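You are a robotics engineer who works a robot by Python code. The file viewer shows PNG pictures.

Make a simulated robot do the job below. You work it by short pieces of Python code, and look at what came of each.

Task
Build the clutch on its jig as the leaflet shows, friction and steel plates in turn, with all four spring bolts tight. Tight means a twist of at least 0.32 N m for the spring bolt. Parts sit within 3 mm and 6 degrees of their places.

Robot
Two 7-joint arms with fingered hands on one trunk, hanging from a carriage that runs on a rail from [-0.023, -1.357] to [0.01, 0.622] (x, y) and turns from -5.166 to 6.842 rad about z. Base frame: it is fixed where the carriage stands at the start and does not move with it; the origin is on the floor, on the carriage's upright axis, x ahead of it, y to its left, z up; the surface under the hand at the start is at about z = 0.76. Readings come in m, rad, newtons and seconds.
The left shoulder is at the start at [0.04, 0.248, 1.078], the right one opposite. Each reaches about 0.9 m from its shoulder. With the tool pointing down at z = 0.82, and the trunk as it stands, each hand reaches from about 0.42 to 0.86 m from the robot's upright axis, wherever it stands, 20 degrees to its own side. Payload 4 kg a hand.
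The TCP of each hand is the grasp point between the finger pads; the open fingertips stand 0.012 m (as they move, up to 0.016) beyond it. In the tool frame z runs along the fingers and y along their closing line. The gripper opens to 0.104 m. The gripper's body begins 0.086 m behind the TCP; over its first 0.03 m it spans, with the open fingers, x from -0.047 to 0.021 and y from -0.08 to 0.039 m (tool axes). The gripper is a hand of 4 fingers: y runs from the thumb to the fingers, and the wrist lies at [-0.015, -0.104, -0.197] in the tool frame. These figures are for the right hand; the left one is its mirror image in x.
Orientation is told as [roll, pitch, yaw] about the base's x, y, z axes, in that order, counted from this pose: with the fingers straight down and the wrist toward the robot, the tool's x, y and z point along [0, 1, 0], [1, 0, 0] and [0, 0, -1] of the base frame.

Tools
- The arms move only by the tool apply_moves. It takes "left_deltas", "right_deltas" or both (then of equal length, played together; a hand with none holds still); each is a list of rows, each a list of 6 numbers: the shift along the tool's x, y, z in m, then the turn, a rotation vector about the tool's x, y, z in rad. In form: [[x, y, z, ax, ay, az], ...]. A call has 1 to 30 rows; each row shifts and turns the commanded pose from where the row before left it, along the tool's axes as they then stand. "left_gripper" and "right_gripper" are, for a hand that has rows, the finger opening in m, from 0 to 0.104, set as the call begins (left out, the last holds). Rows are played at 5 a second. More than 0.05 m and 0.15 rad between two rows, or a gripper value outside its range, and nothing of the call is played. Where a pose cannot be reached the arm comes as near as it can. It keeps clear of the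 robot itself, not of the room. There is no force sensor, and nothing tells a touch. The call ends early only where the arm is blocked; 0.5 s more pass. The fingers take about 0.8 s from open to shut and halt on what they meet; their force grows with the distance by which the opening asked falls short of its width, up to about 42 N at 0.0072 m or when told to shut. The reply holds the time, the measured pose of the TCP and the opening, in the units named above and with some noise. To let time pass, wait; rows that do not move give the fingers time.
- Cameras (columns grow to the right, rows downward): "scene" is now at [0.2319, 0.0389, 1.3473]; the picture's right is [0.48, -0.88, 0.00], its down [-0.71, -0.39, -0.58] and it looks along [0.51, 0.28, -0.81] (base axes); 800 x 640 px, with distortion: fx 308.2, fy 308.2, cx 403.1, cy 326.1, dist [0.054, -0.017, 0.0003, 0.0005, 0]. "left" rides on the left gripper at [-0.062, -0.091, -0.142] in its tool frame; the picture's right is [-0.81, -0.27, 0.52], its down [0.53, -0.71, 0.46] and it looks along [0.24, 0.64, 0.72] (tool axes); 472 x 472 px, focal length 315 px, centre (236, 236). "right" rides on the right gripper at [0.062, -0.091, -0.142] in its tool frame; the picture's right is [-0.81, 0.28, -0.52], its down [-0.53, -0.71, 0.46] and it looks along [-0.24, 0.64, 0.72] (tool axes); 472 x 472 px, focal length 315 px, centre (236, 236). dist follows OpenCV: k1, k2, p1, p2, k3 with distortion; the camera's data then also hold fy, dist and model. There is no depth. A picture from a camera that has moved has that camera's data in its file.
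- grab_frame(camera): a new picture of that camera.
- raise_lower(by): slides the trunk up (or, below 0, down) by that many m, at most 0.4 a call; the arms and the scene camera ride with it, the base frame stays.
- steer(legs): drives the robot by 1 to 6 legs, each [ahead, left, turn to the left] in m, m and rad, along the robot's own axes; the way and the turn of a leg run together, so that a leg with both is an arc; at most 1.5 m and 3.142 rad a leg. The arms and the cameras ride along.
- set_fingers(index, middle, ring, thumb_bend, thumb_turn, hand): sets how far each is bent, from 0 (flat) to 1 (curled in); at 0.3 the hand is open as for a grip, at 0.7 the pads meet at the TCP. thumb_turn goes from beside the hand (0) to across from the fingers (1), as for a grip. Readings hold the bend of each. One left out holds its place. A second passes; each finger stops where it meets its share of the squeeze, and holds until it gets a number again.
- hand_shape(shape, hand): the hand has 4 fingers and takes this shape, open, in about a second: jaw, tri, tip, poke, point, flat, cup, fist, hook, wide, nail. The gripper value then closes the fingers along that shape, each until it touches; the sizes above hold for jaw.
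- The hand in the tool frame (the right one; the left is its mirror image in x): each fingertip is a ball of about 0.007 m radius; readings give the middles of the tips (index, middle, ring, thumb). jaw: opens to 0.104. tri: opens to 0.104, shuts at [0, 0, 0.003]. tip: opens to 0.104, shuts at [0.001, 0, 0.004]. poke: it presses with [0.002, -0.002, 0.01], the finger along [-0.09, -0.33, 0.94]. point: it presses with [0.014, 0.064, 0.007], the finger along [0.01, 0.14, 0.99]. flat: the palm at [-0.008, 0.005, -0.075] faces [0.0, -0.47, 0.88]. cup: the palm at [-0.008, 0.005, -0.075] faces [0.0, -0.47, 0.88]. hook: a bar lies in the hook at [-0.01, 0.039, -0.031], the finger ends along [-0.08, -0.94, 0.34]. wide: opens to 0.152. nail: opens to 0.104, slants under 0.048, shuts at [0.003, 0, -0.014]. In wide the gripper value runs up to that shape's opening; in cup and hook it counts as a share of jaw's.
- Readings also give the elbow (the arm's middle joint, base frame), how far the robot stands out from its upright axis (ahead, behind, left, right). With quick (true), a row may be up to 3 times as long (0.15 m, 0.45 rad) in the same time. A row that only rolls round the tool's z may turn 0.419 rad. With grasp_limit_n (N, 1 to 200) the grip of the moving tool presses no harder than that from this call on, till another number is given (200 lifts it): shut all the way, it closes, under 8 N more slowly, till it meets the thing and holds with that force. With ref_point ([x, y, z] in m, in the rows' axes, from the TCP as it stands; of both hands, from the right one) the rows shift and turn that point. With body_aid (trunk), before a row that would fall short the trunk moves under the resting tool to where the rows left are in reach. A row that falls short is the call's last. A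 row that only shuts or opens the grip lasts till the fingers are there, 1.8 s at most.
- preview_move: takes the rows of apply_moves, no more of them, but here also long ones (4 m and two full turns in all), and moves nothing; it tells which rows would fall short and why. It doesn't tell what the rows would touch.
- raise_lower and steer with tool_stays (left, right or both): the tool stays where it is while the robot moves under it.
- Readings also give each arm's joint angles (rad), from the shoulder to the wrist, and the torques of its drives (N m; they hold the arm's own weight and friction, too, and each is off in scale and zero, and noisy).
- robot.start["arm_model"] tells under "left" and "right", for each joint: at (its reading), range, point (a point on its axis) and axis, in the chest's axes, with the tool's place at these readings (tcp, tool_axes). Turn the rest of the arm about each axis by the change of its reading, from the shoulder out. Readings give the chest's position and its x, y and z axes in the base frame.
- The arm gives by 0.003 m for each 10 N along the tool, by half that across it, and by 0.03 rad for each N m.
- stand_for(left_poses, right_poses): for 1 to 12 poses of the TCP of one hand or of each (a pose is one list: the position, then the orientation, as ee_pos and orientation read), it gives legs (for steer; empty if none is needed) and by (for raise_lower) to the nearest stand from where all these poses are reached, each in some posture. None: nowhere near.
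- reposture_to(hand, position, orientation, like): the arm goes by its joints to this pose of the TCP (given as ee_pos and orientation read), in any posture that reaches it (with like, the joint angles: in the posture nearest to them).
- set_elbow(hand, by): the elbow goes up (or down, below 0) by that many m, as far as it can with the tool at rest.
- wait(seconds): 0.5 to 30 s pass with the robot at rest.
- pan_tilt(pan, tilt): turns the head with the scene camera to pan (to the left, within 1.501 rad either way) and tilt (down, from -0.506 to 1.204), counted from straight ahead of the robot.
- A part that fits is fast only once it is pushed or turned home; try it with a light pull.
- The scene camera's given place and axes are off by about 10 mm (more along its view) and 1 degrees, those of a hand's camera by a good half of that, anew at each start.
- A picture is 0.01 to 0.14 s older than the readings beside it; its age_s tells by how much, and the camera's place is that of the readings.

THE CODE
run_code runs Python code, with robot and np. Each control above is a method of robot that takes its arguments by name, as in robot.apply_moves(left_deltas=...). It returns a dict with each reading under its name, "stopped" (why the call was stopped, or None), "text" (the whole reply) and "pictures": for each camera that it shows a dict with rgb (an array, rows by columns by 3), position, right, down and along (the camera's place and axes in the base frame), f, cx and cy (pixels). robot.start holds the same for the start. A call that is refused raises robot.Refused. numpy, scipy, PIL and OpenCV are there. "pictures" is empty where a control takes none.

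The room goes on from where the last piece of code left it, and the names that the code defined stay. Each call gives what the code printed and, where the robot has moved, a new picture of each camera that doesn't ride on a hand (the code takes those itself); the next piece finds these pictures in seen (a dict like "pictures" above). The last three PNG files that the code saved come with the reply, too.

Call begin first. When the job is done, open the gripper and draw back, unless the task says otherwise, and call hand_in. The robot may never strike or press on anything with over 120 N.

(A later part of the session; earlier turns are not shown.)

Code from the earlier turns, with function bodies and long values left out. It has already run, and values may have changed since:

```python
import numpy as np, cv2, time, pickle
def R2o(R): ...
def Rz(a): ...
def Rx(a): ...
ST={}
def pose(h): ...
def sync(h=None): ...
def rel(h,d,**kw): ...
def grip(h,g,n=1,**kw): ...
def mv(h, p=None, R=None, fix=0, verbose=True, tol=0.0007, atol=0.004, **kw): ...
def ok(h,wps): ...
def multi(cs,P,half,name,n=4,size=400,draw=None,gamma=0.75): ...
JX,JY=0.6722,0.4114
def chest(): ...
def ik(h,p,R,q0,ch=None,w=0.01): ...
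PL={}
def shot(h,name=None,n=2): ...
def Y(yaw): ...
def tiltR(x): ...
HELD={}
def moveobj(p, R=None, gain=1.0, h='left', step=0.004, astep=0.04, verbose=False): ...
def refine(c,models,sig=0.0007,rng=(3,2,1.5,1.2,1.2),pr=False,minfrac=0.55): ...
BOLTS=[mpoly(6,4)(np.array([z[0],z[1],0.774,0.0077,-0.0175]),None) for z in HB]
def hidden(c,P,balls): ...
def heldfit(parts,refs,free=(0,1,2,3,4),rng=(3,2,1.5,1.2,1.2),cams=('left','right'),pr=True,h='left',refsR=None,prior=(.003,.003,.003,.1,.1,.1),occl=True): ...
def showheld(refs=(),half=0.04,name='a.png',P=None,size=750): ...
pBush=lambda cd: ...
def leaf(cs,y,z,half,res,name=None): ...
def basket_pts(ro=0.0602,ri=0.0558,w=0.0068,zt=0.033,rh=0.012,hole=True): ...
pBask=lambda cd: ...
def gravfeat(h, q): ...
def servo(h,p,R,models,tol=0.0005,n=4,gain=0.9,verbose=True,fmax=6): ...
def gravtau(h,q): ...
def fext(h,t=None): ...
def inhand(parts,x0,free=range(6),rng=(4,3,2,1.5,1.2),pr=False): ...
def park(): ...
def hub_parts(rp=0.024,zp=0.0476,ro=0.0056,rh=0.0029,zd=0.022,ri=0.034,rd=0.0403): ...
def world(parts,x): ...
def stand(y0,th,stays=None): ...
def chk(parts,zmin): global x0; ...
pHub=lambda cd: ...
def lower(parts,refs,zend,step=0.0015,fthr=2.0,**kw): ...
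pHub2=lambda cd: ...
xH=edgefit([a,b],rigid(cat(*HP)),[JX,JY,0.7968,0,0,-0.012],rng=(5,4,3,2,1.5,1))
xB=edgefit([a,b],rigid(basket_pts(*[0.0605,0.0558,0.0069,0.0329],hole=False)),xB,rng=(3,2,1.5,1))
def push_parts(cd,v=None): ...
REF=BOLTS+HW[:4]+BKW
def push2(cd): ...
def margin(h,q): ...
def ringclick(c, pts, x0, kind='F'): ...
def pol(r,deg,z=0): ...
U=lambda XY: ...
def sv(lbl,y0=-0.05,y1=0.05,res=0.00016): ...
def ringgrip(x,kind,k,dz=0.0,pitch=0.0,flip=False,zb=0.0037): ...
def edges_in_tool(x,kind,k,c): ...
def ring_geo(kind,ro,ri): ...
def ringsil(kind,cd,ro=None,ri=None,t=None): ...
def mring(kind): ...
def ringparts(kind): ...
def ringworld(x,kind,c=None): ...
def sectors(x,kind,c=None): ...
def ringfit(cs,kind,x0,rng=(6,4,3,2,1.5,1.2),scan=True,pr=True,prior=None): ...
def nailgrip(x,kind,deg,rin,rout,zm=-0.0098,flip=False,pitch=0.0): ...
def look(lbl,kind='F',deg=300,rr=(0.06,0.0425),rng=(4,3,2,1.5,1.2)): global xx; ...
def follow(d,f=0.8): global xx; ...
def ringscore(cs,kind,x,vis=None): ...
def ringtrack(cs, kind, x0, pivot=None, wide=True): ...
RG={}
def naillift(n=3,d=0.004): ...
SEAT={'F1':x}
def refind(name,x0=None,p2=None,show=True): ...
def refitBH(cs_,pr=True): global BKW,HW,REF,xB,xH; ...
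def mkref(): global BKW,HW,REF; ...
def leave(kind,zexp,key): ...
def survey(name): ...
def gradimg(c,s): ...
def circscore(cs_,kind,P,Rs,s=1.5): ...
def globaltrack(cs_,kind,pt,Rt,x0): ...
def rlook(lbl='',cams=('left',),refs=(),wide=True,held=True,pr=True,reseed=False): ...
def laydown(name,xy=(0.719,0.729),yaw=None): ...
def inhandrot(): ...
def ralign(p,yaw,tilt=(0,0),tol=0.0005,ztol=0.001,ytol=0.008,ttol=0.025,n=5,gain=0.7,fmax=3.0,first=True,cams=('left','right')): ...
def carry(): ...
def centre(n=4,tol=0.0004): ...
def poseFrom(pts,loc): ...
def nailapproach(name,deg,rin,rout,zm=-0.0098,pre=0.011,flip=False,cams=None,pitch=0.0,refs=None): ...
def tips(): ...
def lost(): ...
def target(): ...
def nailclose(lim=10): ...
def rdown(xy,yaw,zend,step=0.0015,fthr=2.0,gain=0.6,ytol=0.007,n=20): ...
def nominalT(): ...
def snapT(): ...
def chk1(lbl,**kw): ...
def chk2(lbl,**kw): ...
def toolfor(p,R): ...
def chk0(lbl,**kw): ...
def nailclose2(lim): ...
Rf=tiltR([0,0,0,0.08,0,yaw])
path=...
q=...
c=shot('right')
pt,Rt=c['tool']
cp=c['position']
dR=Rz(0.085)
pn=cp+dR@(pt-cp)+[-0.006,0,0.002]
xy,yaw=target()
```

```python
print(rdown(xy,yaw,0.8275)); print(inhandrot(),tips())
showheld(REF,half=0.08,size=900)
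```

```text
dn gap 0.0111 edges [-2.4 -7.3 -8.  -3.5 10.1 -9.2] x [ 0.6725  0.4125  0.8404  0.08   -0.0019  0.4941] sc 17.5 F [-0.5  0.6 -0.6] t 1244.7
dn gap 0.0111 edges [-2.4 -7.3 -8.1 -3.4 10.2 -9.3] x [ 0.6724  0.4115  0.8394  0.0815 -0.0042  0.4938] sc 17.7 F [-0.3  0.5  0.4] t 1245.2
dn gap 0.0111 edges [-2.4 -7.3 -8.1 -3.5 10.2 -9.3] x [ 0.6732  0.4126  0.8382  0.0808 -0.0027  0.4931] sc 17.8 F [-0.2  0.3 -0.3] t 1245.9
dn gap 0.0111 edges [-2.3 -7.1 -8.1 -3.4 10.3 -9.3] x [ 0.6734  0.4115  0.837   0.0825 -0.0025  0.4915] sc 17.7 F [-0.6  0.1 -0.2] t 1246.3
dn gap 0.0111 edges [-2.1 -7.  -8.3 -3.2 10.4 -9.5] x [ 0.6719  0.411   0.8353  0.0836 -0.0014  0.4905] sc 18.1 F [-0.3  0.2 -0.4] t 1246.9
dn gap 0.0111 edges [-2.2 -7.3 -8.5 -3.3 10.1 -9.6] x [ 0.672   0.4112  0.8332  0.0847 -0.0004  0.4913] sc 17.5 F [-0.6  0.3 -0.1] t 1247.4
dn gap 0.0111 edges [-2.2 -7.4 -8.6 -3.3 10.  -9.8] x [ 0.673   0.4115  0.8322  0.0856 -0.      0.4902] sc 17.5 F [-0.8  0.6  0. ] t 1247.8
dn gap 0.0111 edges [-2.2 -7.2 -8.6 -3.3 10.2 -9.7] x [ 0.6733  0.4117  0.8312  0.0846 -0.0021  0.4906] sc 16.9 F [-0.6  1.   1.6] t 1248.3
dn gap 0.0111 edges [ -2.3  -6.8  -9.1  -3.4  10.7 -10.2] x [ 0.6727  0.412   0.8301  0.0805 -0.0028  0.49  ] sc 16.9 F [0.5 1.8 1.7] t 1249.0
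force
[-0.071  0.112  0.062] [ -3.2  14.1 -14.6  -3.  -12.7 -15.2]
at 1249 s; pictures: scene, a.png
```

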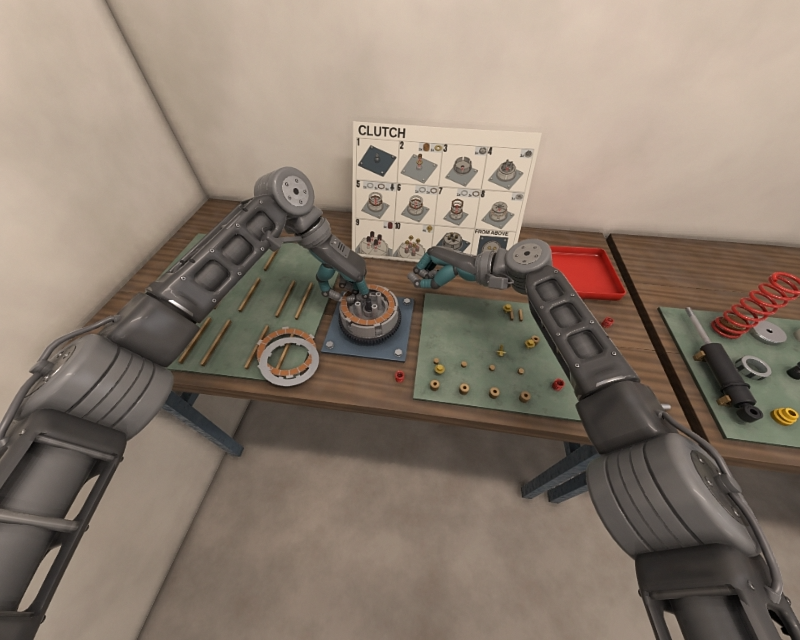

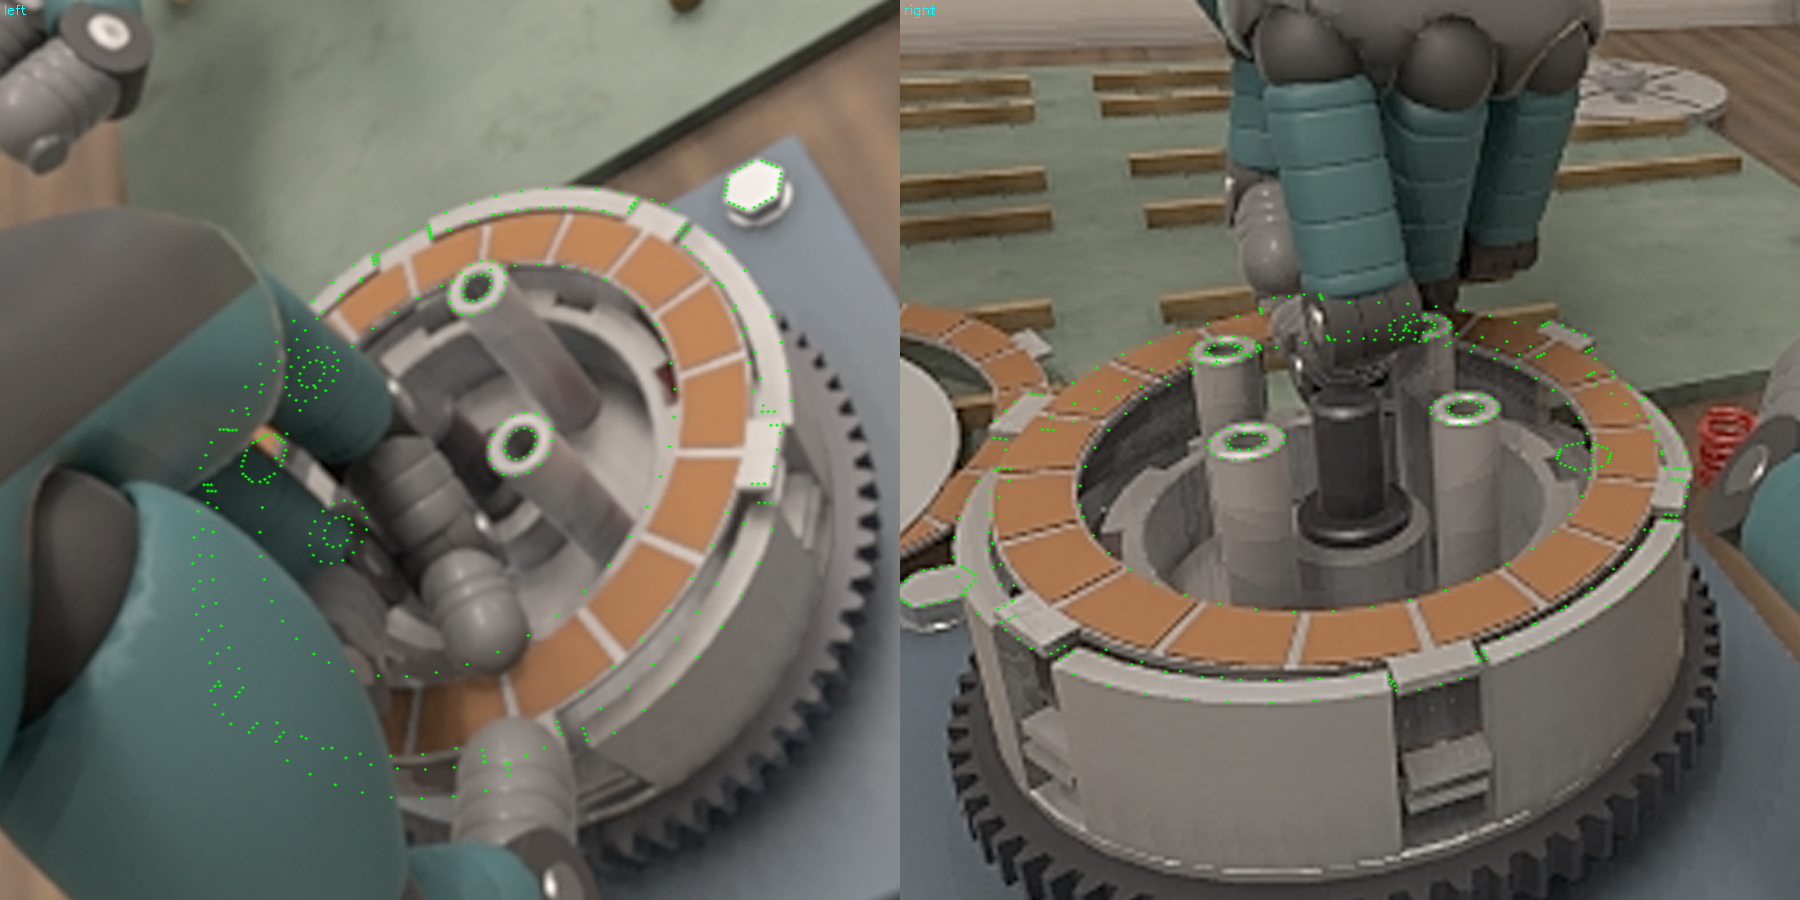

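```python
for l in (5,3.5,2.5):
    grip('left',0.0,n=2,verbose=False,grasp_limit_n=l); x=rlook('%.1f'%l,cams=('left','right'),refs=REF); print(inhandrot(),tips())
    if x[2]-0.055*x[3]<0.8235: break
print(centre(n=2))
showheld(REF,half=0.08,size=900)
```

```text
5.0 gap 0.011 edges [ -2.1  -6.7  -9.   -3.1  10.7 -10.1] x [ 0.6731  0.4121  0.8301  0.0818 -0.0119  0.4981] sc 17.9 F [0.1 2.3 1.7] t 1249.8
[-0.069  0.12   0.053] [ -3.2  14.1 -14.6  -3.  -12.7 -15.2]
3.5 gap 0.0108 edges [-2.2 -7.1 -8.5 -3.2 10.3 -9.5] x [ 0.673   0.4135  0.8292  0.0893 -0.0145  0.4971] sc 17.9 F [-1.1  4.2  3.6] t 1250.8
[-0.059  0.121  0.054] [ -3.2  14.1 -14.6  -3.  -12.7 -15.2]
2.5 gap 0.0109 edges [-2.3 -7.1 -8.4 -3.3 10.4 -9.4] x [ 0.6734  0.4146  0.8298  0.0855 -0.0011  0.4966] sc 17.8 F [-0.3  5.2  3.3] t 1251.7
[-0.063  0.108  0.057] [ -3.2  14.1 -14.6  -3.  -12.7 -15.2]
c gap 0.0115 edges [-1.8 -7.2 -8.3 -3.  10.2 -9.4] x [ 0.6735  0.4149  0.83    0.0846 -0.0103  0.491 ] sc 17.6 F [-0.5  6.3  3.5] t 1252.0
c gap 0.0116 edges [-1.9 -7.5 -8.7 -3.1 10.  -9.7] x [ 0.6734  0.4147  0.83    0.0877 -0.0082  0.494 ] sc 17.5 F [-1.2  9.7  4.4] t 1252.5
False
at 1253 s; pictures: scene, a.png
```

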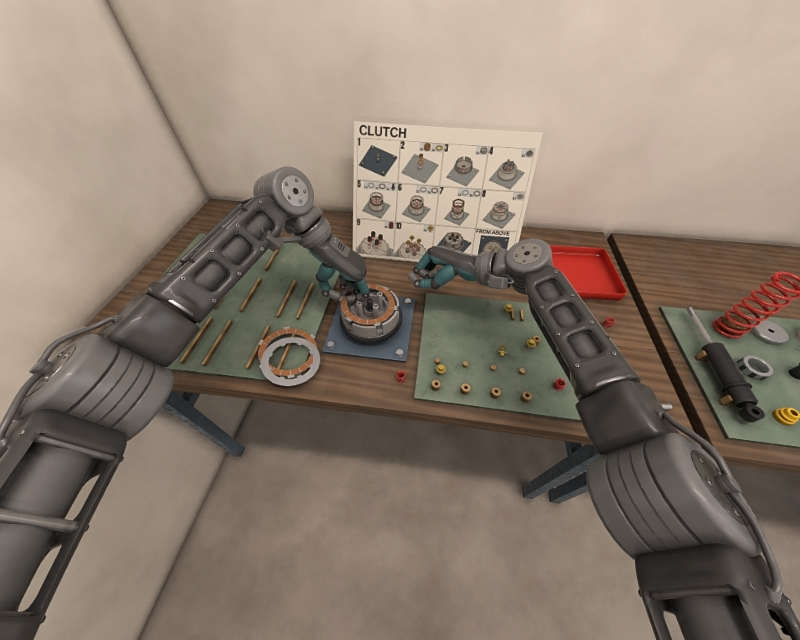

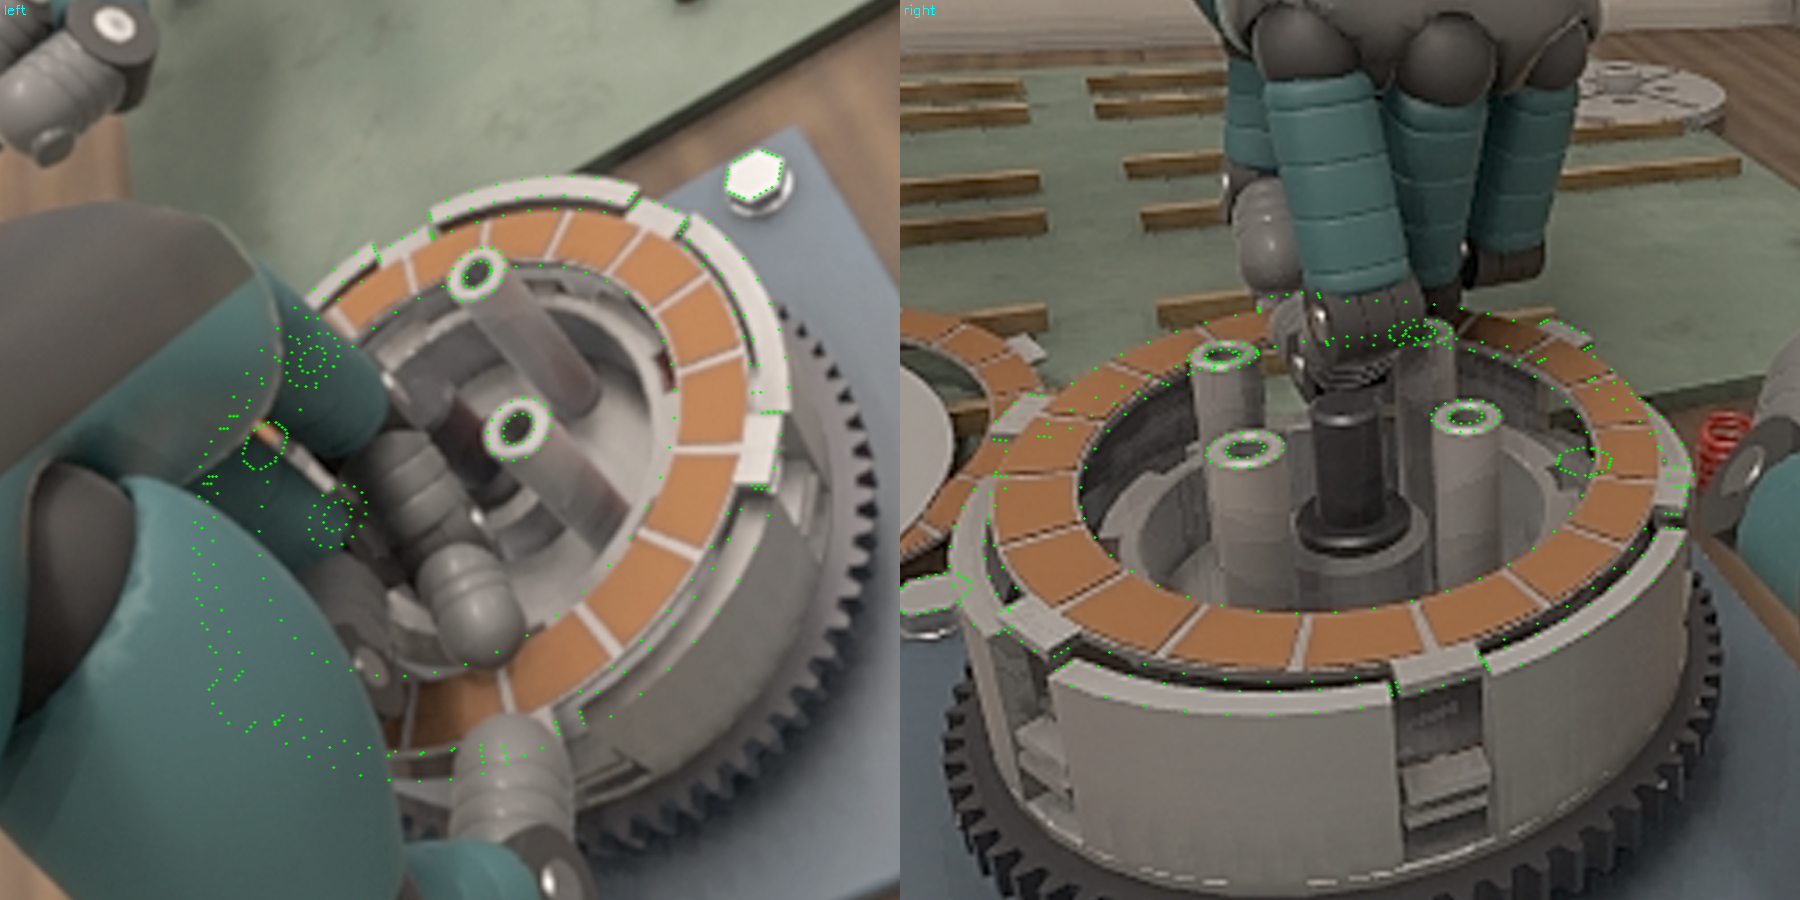

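```python
sync('left'); rel('left',[0,0.0008,0.002],verbose=False); rlook('u',cams=('left','right'),refs=REF)
rel('left',[0,0,0.002],verbose=False); rlook('u',cams=('left','right'),refs=REF); print(inhandrot(),tips())
showheld(REF,half=0.08,size=900)
```

```text
u gap 0.0119 edges [ -2.4  -6.8  -9.3  -3.4  10.6 -10. ] x [ 0.6731  0.4119  0.8315  0.1072 -0.0329  0.4992] sc 17.7 F [-0.2  7.2  3.6] t 1253.1
u gap 0.0119 edges [-1.9 -7.4 -8.6 -2.9 10.  -9.3] x [ 0.6728  0.4071  0.8334  0.1016 -0.0262  0.4924] sc 18.0 F [ 0.3 -0.5  2.8] t 1253.7
[-0.045  0.133  0.056] [ -3.2  14.1 -14.6  -3.  -13.3 -16.1]
at 1254 s; pictures: scene, a.png
```

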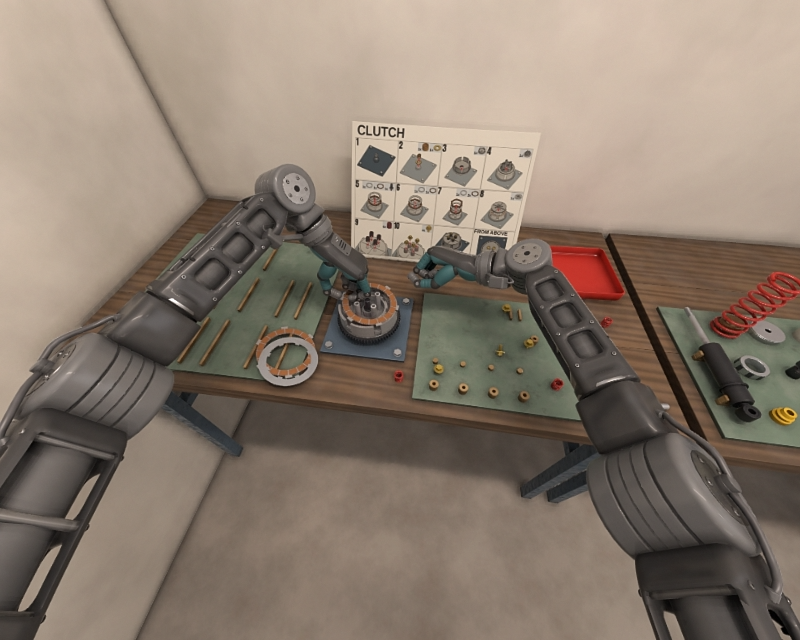

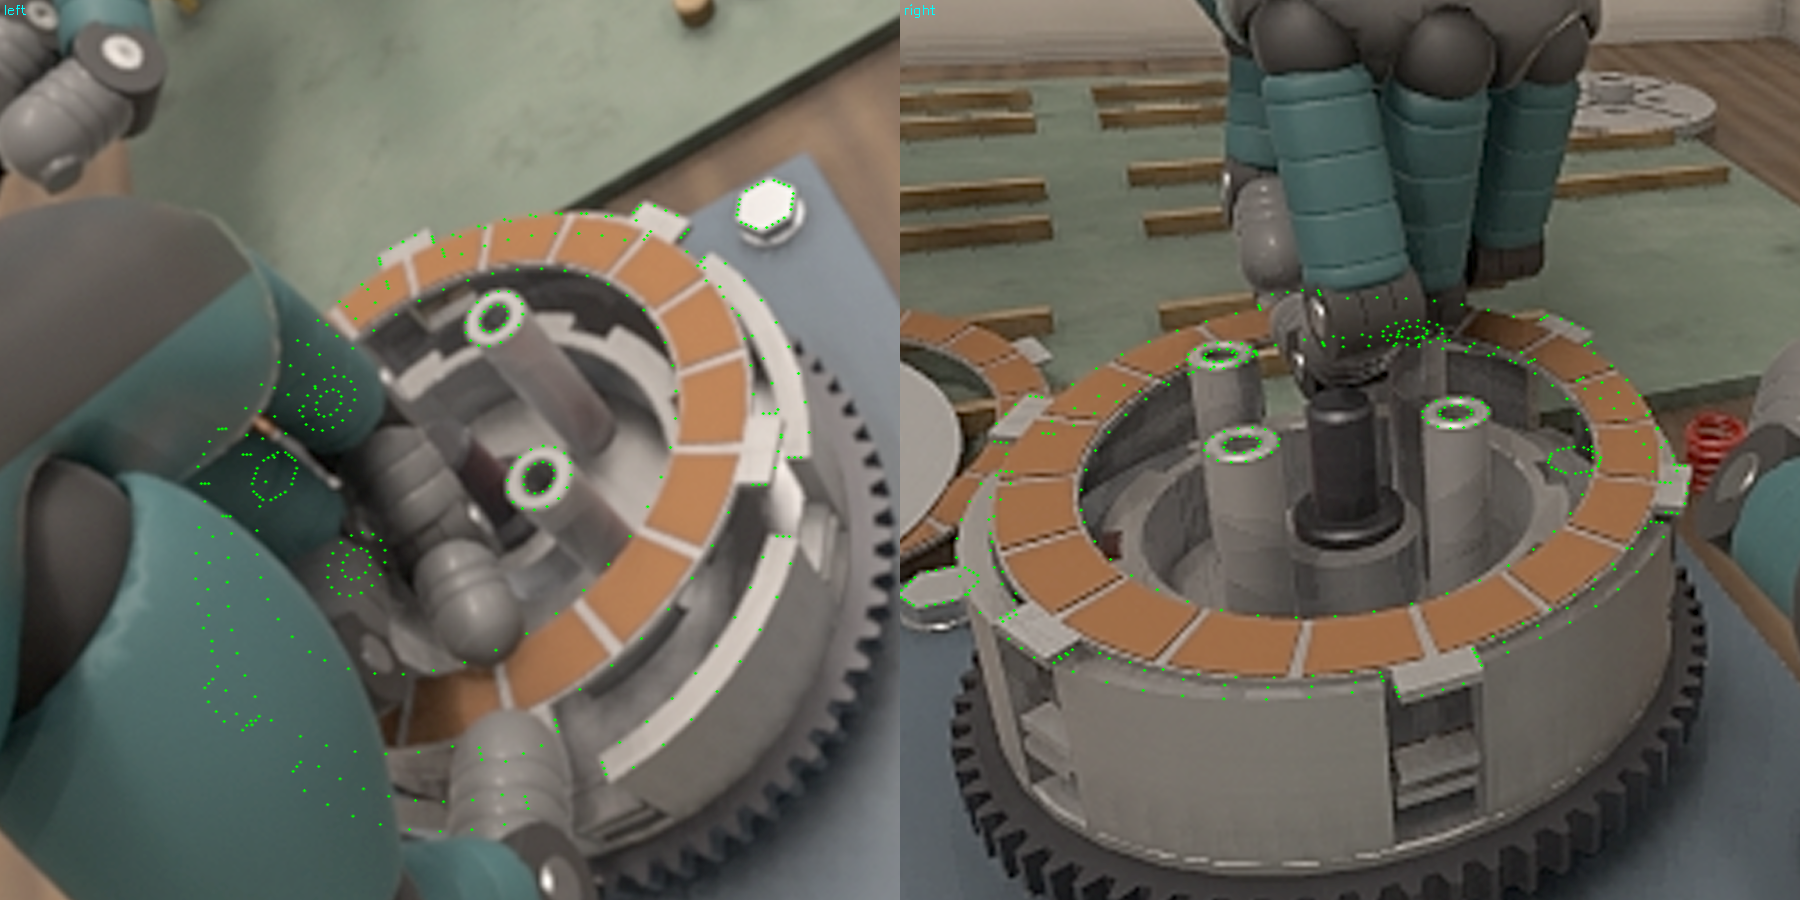

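```python
x=HELD['x']
moveobj([x[0],x[1]+0.001,x[2]+0.003],None); rlook('u',cams=('left','right'),refs=REF)
print(ralign([*xy,0.8365],yaw,tilt=(0.14,0),tol=0.0006,ztol=0.001,ytol=0.01,n=5,first=False,fmax=3.5)); print(inhandrot(),tips())
showheld(REF,half=0.08,size=900)
```

```text
u gap 0.0119 edges [-2.1 -7.1 -8.6 -3.1 10.3 -9.1] x [ 0.6732  0.4089  0.8342  0.1166 -0.0302  0.4922] sc 17.4 F [-0.2 -0.4 -0.6] t 1254.1
al gap 0.0119 edges [-1.6 -6.9 -8.8 -2.7 10.5 -9.3] x [ 0.6722  0.4119  0.8378  0.1417 -0.0022  0.4861] sc 17.1 F [ 0.1 -0.   0.1] t 1254.7
al gap 0.0119 edges [-1.9 -7.3 -8.6 -2.9 10.2 -9.2] x [ 0.6721  0.4122  0.8362  0.1453 -0.002   0.499 ] sc 16.6 F [-0.5  0.  -0.4] t 1255.1
al gap 0.0119 edges [-2.1 -7.4 -8.4 -3.1 10.  -9. ] x [ 0.6719  0.4127  0.8361  0.1423 -0.0022  0.5005] sc 16.6 F [-0.1 -0.1 -0.4] t 1255.4
al gap 0.0119 edges [-1.8 -7.  -8.6 -2.9 10.5 -9.1] x [0.6731 0.4119 0.8357 0.1454 0.     0.4975] sc 16.8 F [-0.  -0.2 -1.2] t 1256.2
True
[-0.033  0.139  0.057] [ -3.2  14.1 -14.6  -3.  -13.3 -16.1]
at 1256 s; pictures: scene, a.png
```

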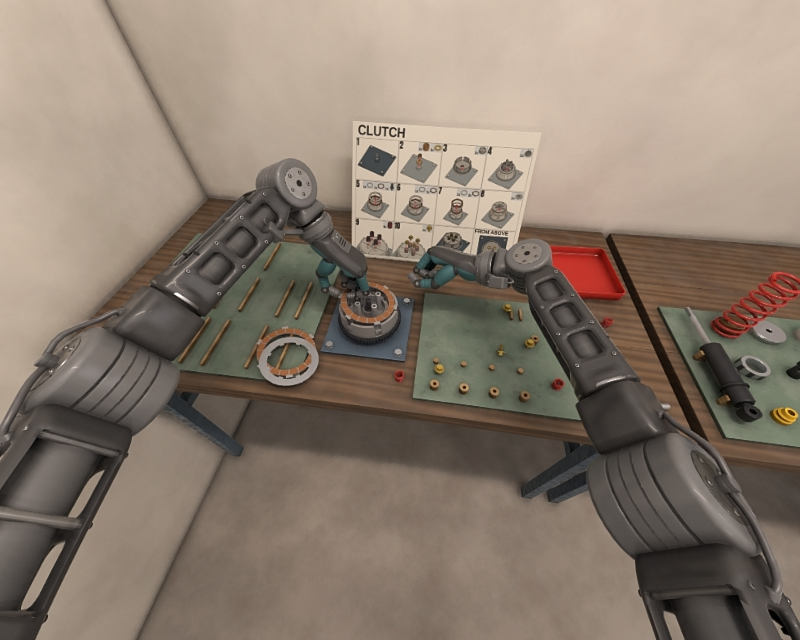

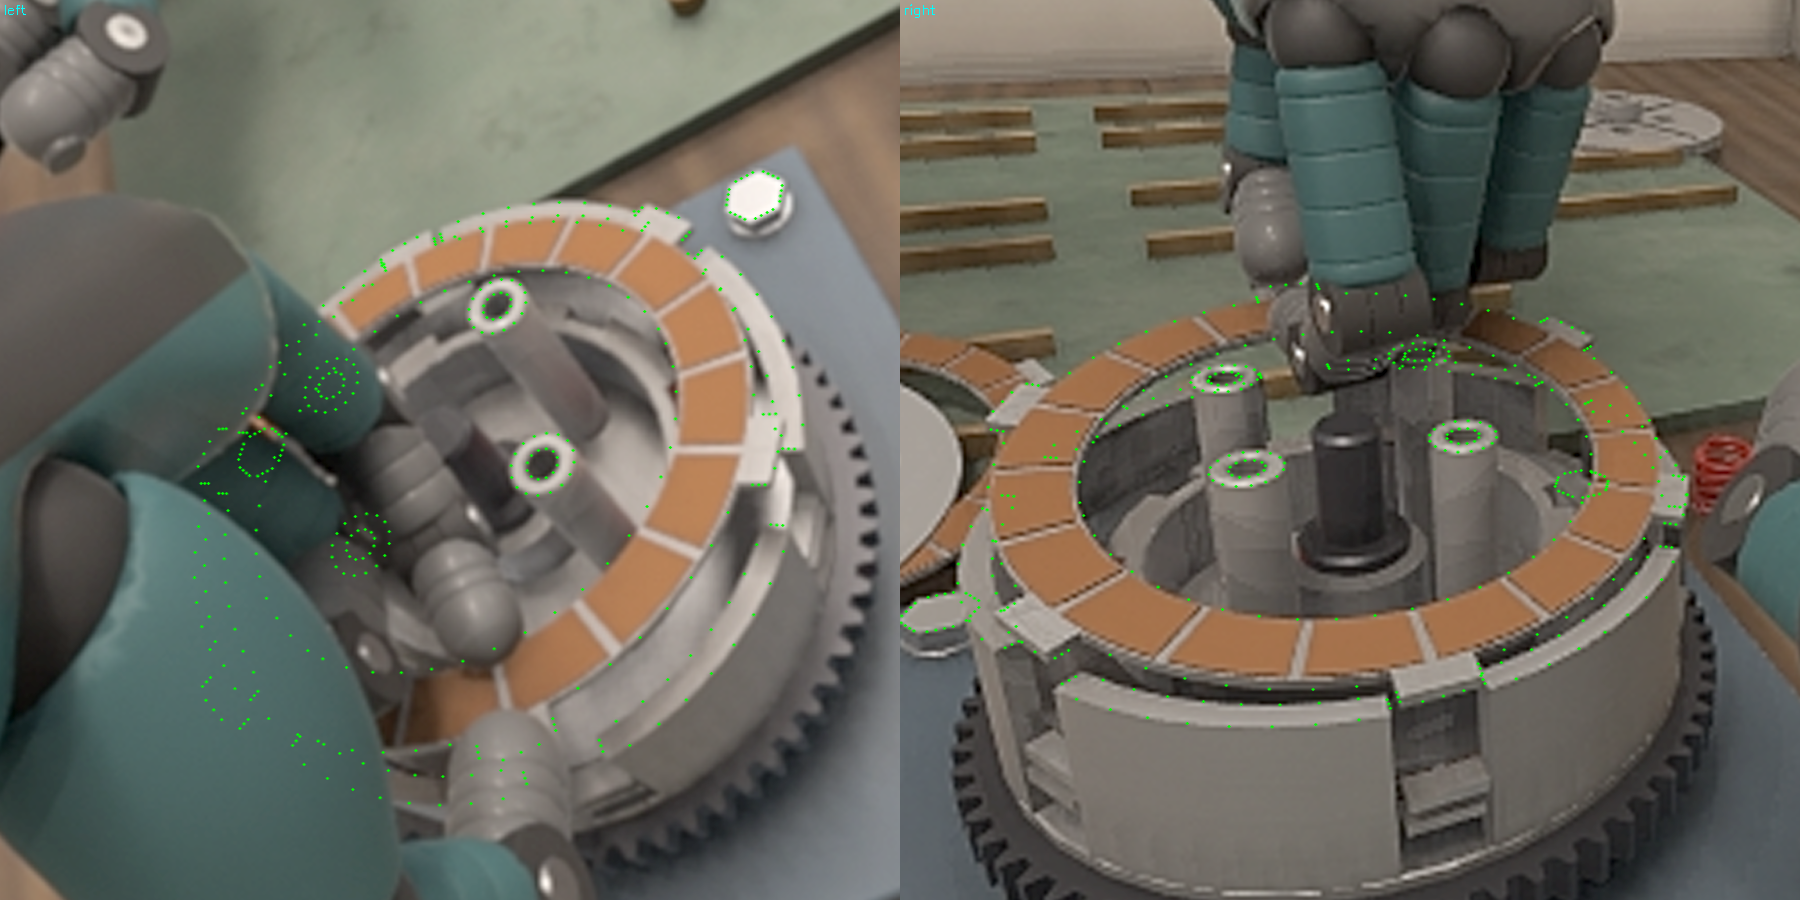

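```python
print(rdown(xy,yaw,0.8335,step=0.0012,n=8)); okc=centre(n=3); print(okc,inhandrot())
if okc and np.linalg.norm(fext('left'))<2.5:
    grip('left',0.022,n=2,grasp_limit_n=5); RG['shut']=False
    a,b=[refine(shot(k),REF) for k in('left','right')]
    multi([('L',a),('R',b)],[JX,JY,0.82],0.075,'a.png',n=2,size=900)
```

```text
dn gap 0.0119 edges [-1.7 -7.2 -8.8 -2.8 10.3 -9.3] x [0.6721 0.4116 0.8347 0.1463 0.0004 0.4943] sc 16.7 F [-0.3  0.2 -0.2] t 1256.6
dn gap 0.0119 edges [-1.7 -7.  -8.9 -2.8 10.5 -9.4] x [0.672  0.4115 0.8338 0.1463 0.0002 0.4943] sc 16.7 F [-0.4 -0.  -0.2] t 1257.1
dn gap 0.0119 edges [-1.5 -7.  -8.9 -2.6 10.4 -9.4] x [ 0.6722  0.4115  0.8339  0.1462 -0.0001  0.4923] sc 16.3 F [-0.3 -0.  -0.1] t 1257.4
down
c gap 0.0119 edges [-1.6 -7.  -9.1 -2.7 10.4 -9.6] x [ 0.6731  0.4118  0.834   0.1444 -0.      0.4946] sc 16.2 F [-0.3 -0.1  0.1] t 1257.9
c gap 0.0119 edges [-1.6 -7.1 -9.  -2.7 10.4 -9.5] x [0.6731 0.4118 0.834  0.1448 0.0022 0.4947] sc 16.2 F [-0.3  0.5  0.2] t 1258.2
c gap 0.0119 edges [-1.6 -7.  -9.1 -2.6 10.4 -9.5] x [0.6731 0.4116 0.834  0.146  0.0024 0.4938] sc 16.3 F [-0.2  0.2  0.3] t 1258.5
True [-0.031  0.136  0.061]
left p [0.6748 0.4655 0.8316] o [-0.134  0.181 -1.543] gap 0.0207 err mm [-0.3 -0.4  0. ] mrad [-0.  0. -1.] t 1259.7
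at 1260 s; pictures: scene, a.png
```

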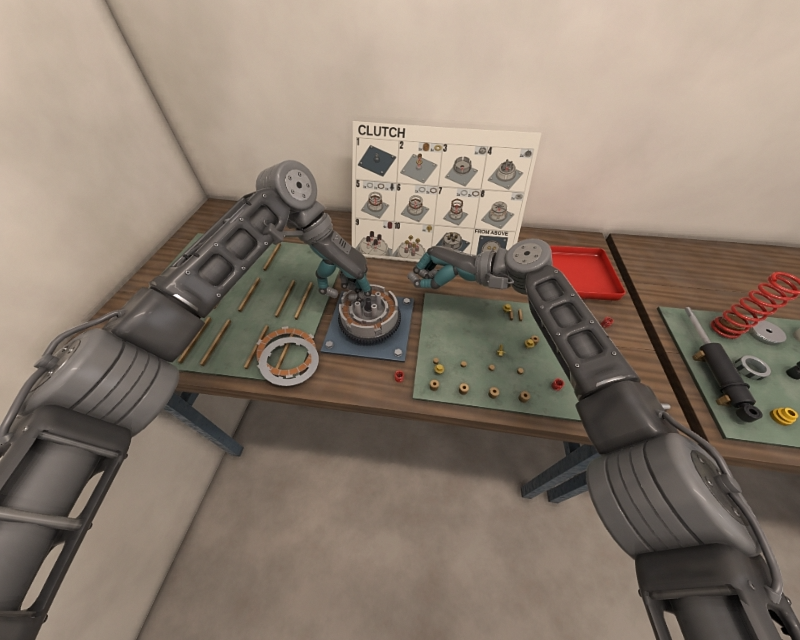

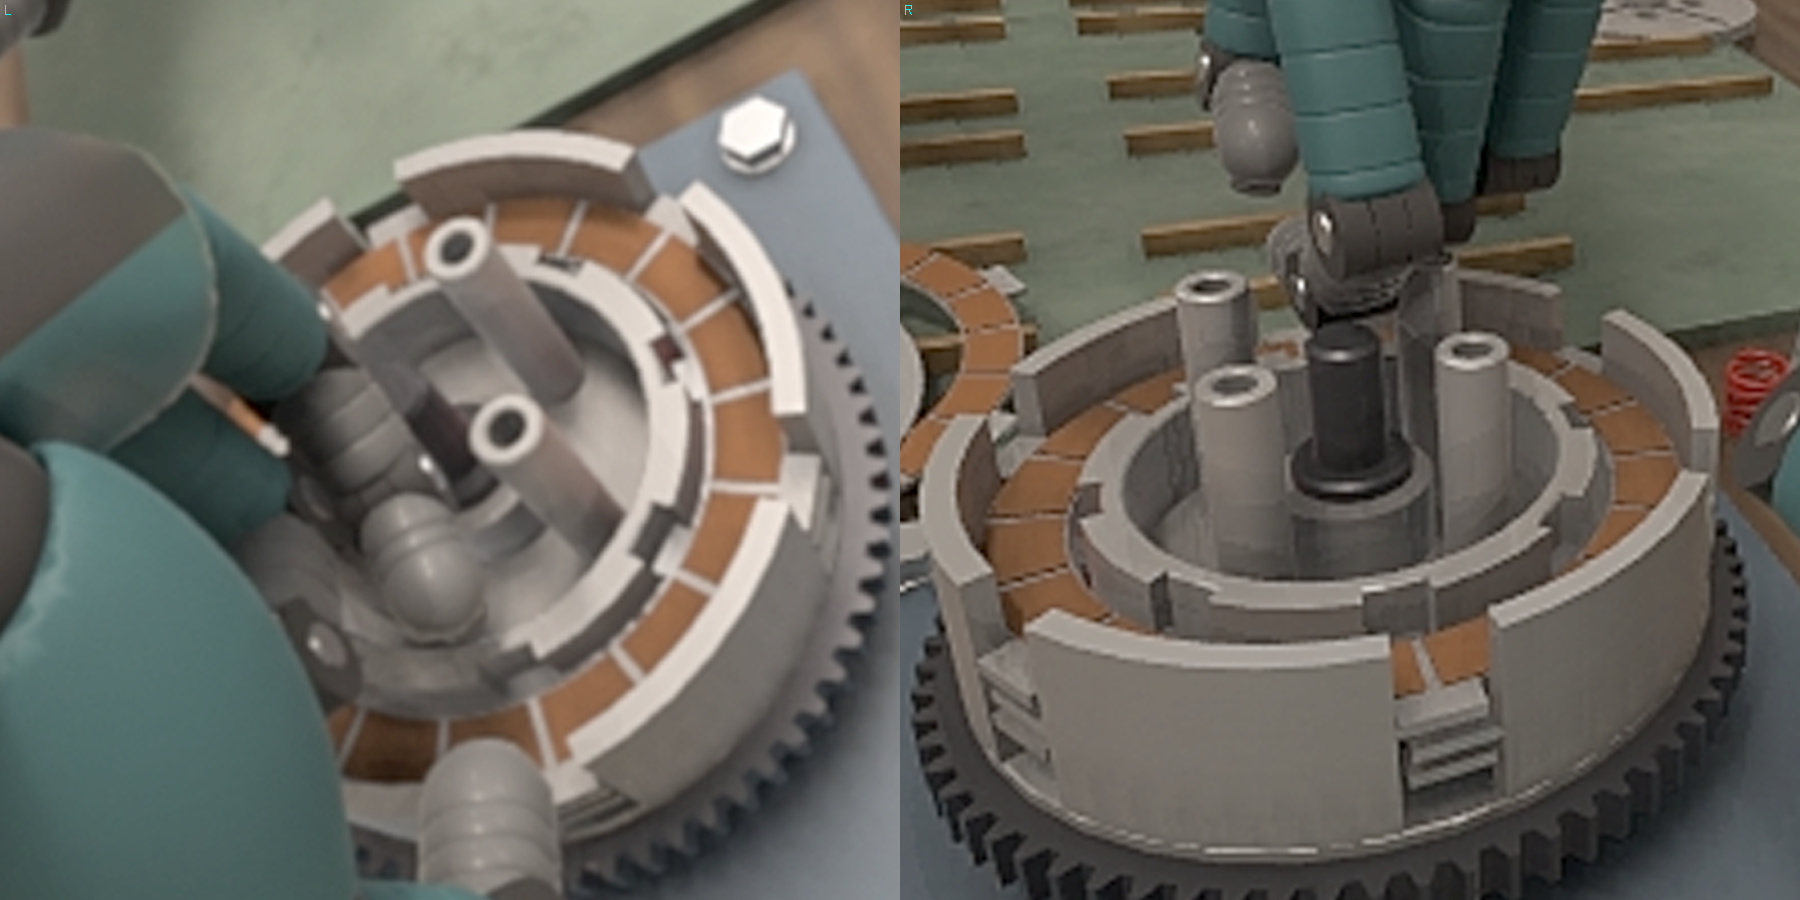

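```python
leave('F',0.8127,'F3'); print(SEAT); print(xB,xH)
mv('left',[0.60,0.56,0.90],Y(-0.9),verbose=False)
vs=survey('S1'); PL['F4']=ringfit(vs,'F',PL['F4'],scan=False,rng=(3,2,1.5)); 
mv('left',[0.56,0.62,0.86],Y(-1.5),verbose=False); vs.append(shot('left'))
PL['S1']=ringfit(vs,'S',PL['S1'],scan=False,rng=(3,2,1.5))
multi([(i,v) for i,v in enumerate(vs)],PL['S1'][:3],0.09,'a.png',n=3,size=660,draw=[ringworld(PL['S1'],'S',vs[0])[0]])
```

```text
fit [ 0.6727  0.4119  0.7924 -0.0012  0.0002  1.5376] n 265 med 0.26
fit [ 0.6721  0.4116  0.7976  0.0008 -0.0012 -0.0609] n 399 med 0.3
fit [0.6726 0.4114 0.8129 0.0033 0.0043 1.5289] n 197 med 0.42
{'F1': array([ 0.6727,  0.4112,  0.8039,  0.0029, -0.0012,  1.5499]), 'S1': array([ 0.672 ,  0.4116,  0.8055, -0.0054,  0.0136, -0.0484]), 'F2': array([0.6734, 0.4114, 0.8082, 0.0033, 0.0063, 1.538 ]), 'S2': array([ 0.6716,  0.4114,  0.8099, -0.006 ,  0.0012, -0.0719]), 'F3': array([0.6726, 0.4114, 0.8129, 0.0033, 0.0043, 1.5289])}
[ 0.6727  0.4119  0.7924 -0.0012  0.0002  1.5376] [ 0.6721  0.4116  0.7976  0.0008 -0.0012 -0.0609]
fit [ 0.5535  0.5496  0.7756  0.1923 -0.0113 -0.0855] n 327 med 0.4
fit [ 0.5729  0.5618  0.7762  0.1974 -0.0238  1.4489] n 220 med 0.46
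fit [ 0.5523  0.5494  0.7764  0.2029 -0.0058 -0.0818] n 492 med 0.49
at 1270 s; pictures: scene, b.png, a.png
```

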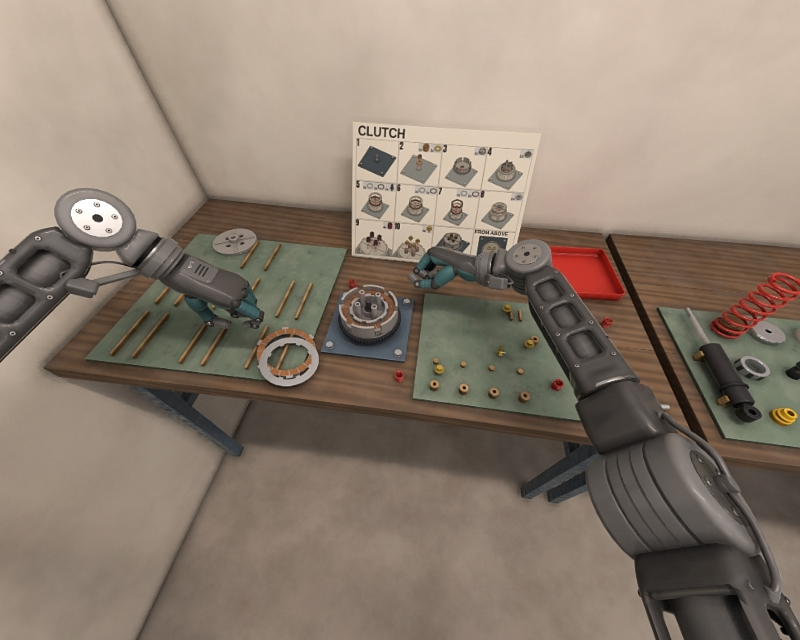

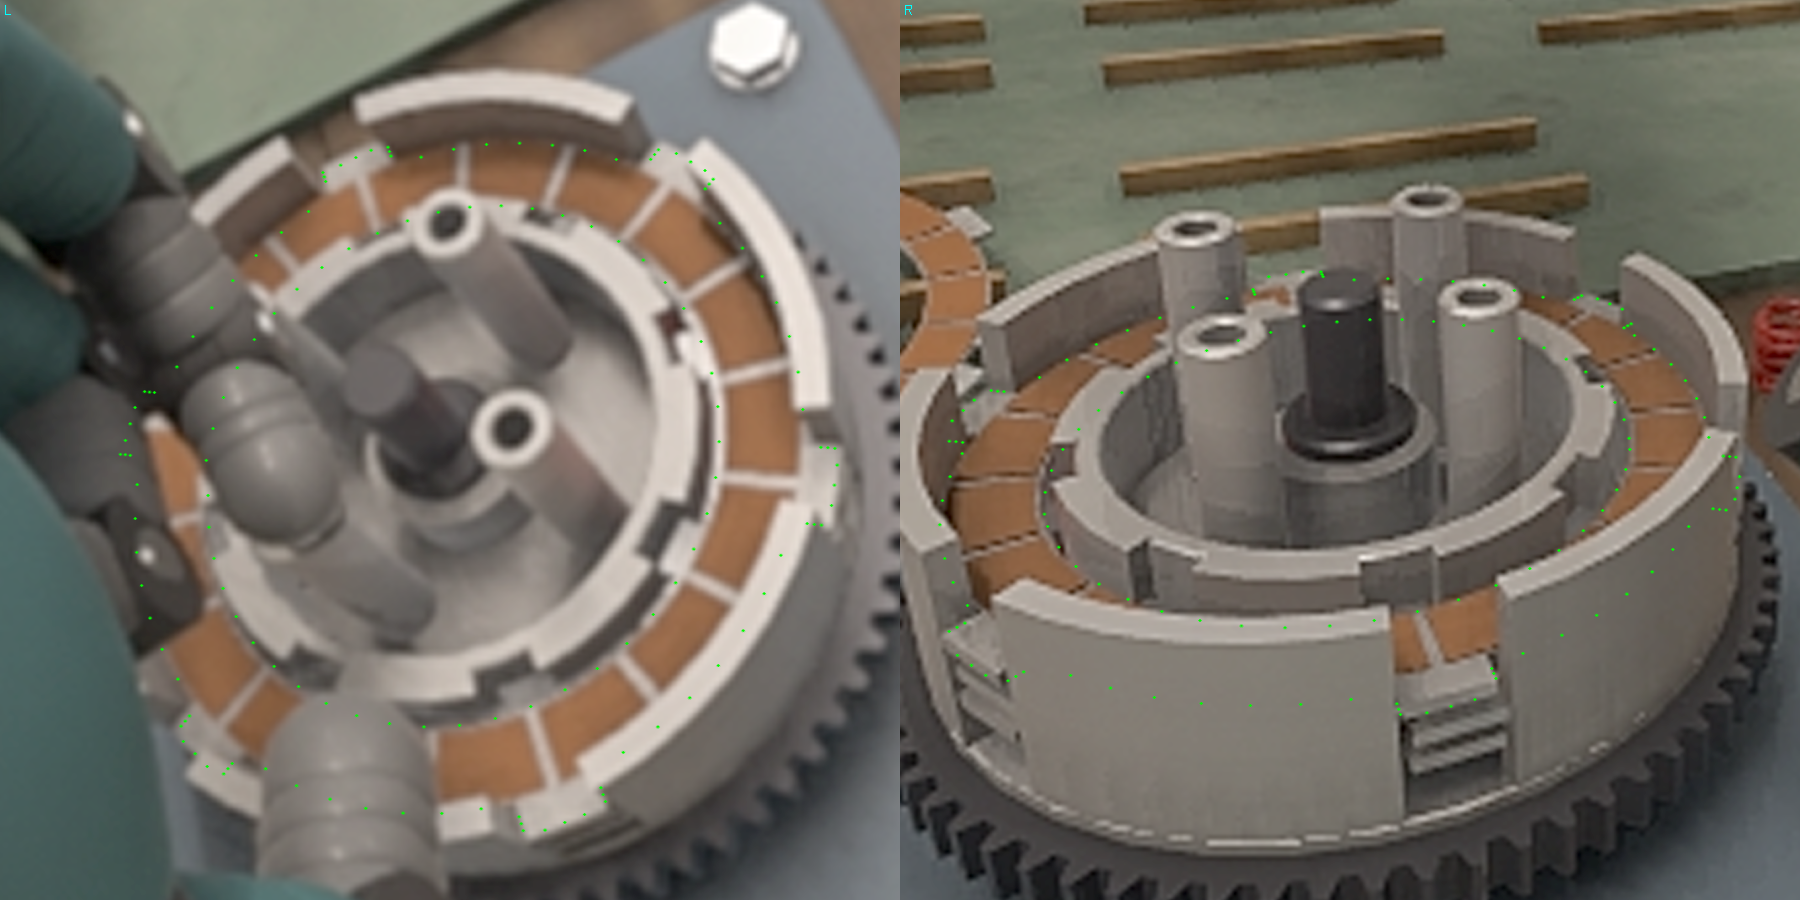

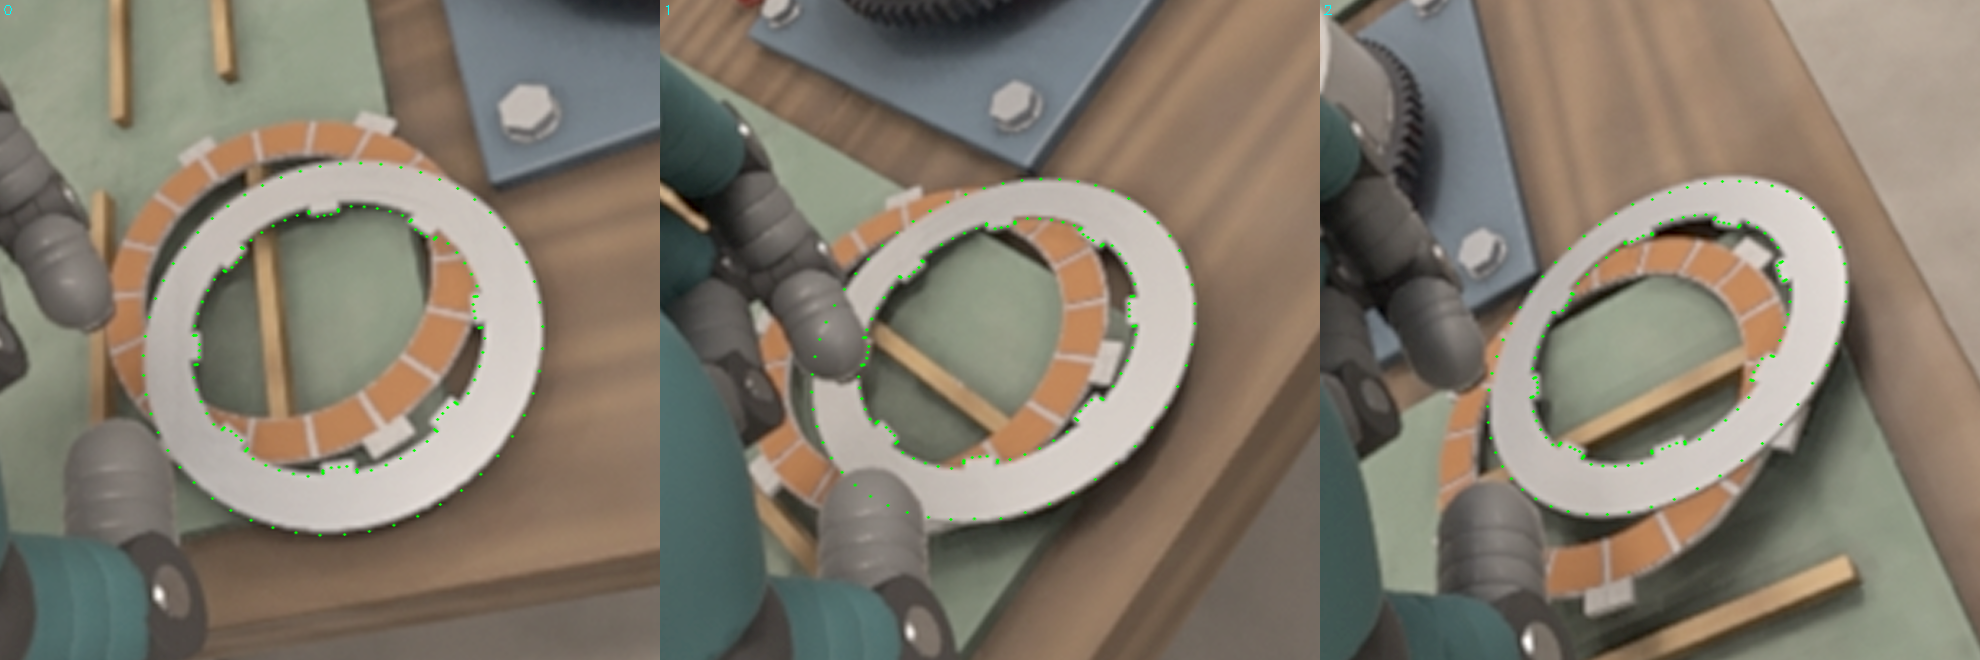

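```python
name='S1';kind='S';deg=90;rin,rout=0.0383,0.0548;w=rout-rin
RG.update(kind=kind,deg=deg,rr=(rout,rin),name=name,shut=False,sc1=0,sc2=0,flip=False)
pg,Rg=nailgrip(PL[name],kind,deg,rin,rout,zm=-0.0103); print(pg,R2o(Rg))
print(ok('left',[(pg+[0,0,0.05],Rg),(pg,Rg)]))
mv('left',pg+[0,0,0.045],Rg,verbose=False,grip=w+0.009,grasp_limit_n=5); a1=shot('left')
mv('left',pg+[0,0,0.016],Rg,step=0.012,verbose=False); a2=shot('left')
cs_=[refine(c,BOLTS,pr=True) for c in [a1,a2]+vs]
PL[name]=ringfit(cs_,kind,PL[name],scan=False,rng=(3,2),prior=[.002]*3+[.05]*3)
PL['F4']=ringfit(cs_,'F',PL['F4'],scan=False,rng=(3,2),prior=[.002]*3+[.05]*3)
pg,Rg=nailgrip(PL[name],kind,deg,rin,rout,zm=-0.0103); M=sectors(PL[name],kind)
c=servo('left',pg-Rg[:,2]*0.006,Rg,M,tol=0.0006,n=4,gain=0.7,fmax=3.5)
HELD['x']=PL[name].copy(); rlook('open',held=False,wide=False)
showheld(half=0.07,size=900)
```

```text
[0.5583 0.5964 0.7748] [-0.0109  0.2027 -1.6537]
True
  refine left [ 0.  -0.2  0.4 -0.3 -0.  -0. ] [0.   0.   0.25 1.  ]
  refine left [ 0.2 -0.2  0.4 -0.3 -0.1  0.2] [0.   0.   0.25 1.  ]
  refine left [-0.2  0.5 -0.4  0.2  0.4  0.2] [0.96 0.04 1.   0.  ]
  refine left [ 0.4 -0.   0.6  0.1 -0.4 -0.2] [1.   0.25 1.   1.  ]
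  refine left [ 0.7 -0.1  0.7 -0.5 -0.2  0.2] [0. 0. 1. 1.]
fit [ 0.5526  0.5496  0.7769  0.1991 -0.0047 -0.0843] n 796 med 0.32
fit [ 0.5724  0.5618  0.7776  0.1868 -0.0067  1.4419] n 488 med 0.34
  servo err mm [0.9 1.8 9.5] mrad [-1. -2. -2.] F [-0.5  0.4  0.3]
  servo err mm [0.9 1.3 4.2] mrad [ 0. -2. -2.] F [-0.4  0.2  0.5]
  servo err mm [-0.4  0.9  1.2] mrad [-1. -1. -2.] F [-0.1 -0.  -0.6]
  servo err mm [-0.1 -0.8  0.2] mrad [-1. -2. -2.] F [-0.6  0.5  0.7]
  servo err mm [-0.1 -0.7  0.1] mrad [-1. -2. -3.] F [-0.2  0.2  0.2]
open gap 0.0257 edges [-1.8 -9.  -3.7 -1.8  7.5 -3.7] x [ 0.5521  0.549   0.7764  0.1997 -0.0052 -0.091 ] sc 9.4 F [-0.2  0.2  0.2] t 1274.2
at 1274 s; pictures: scene, a.png
```

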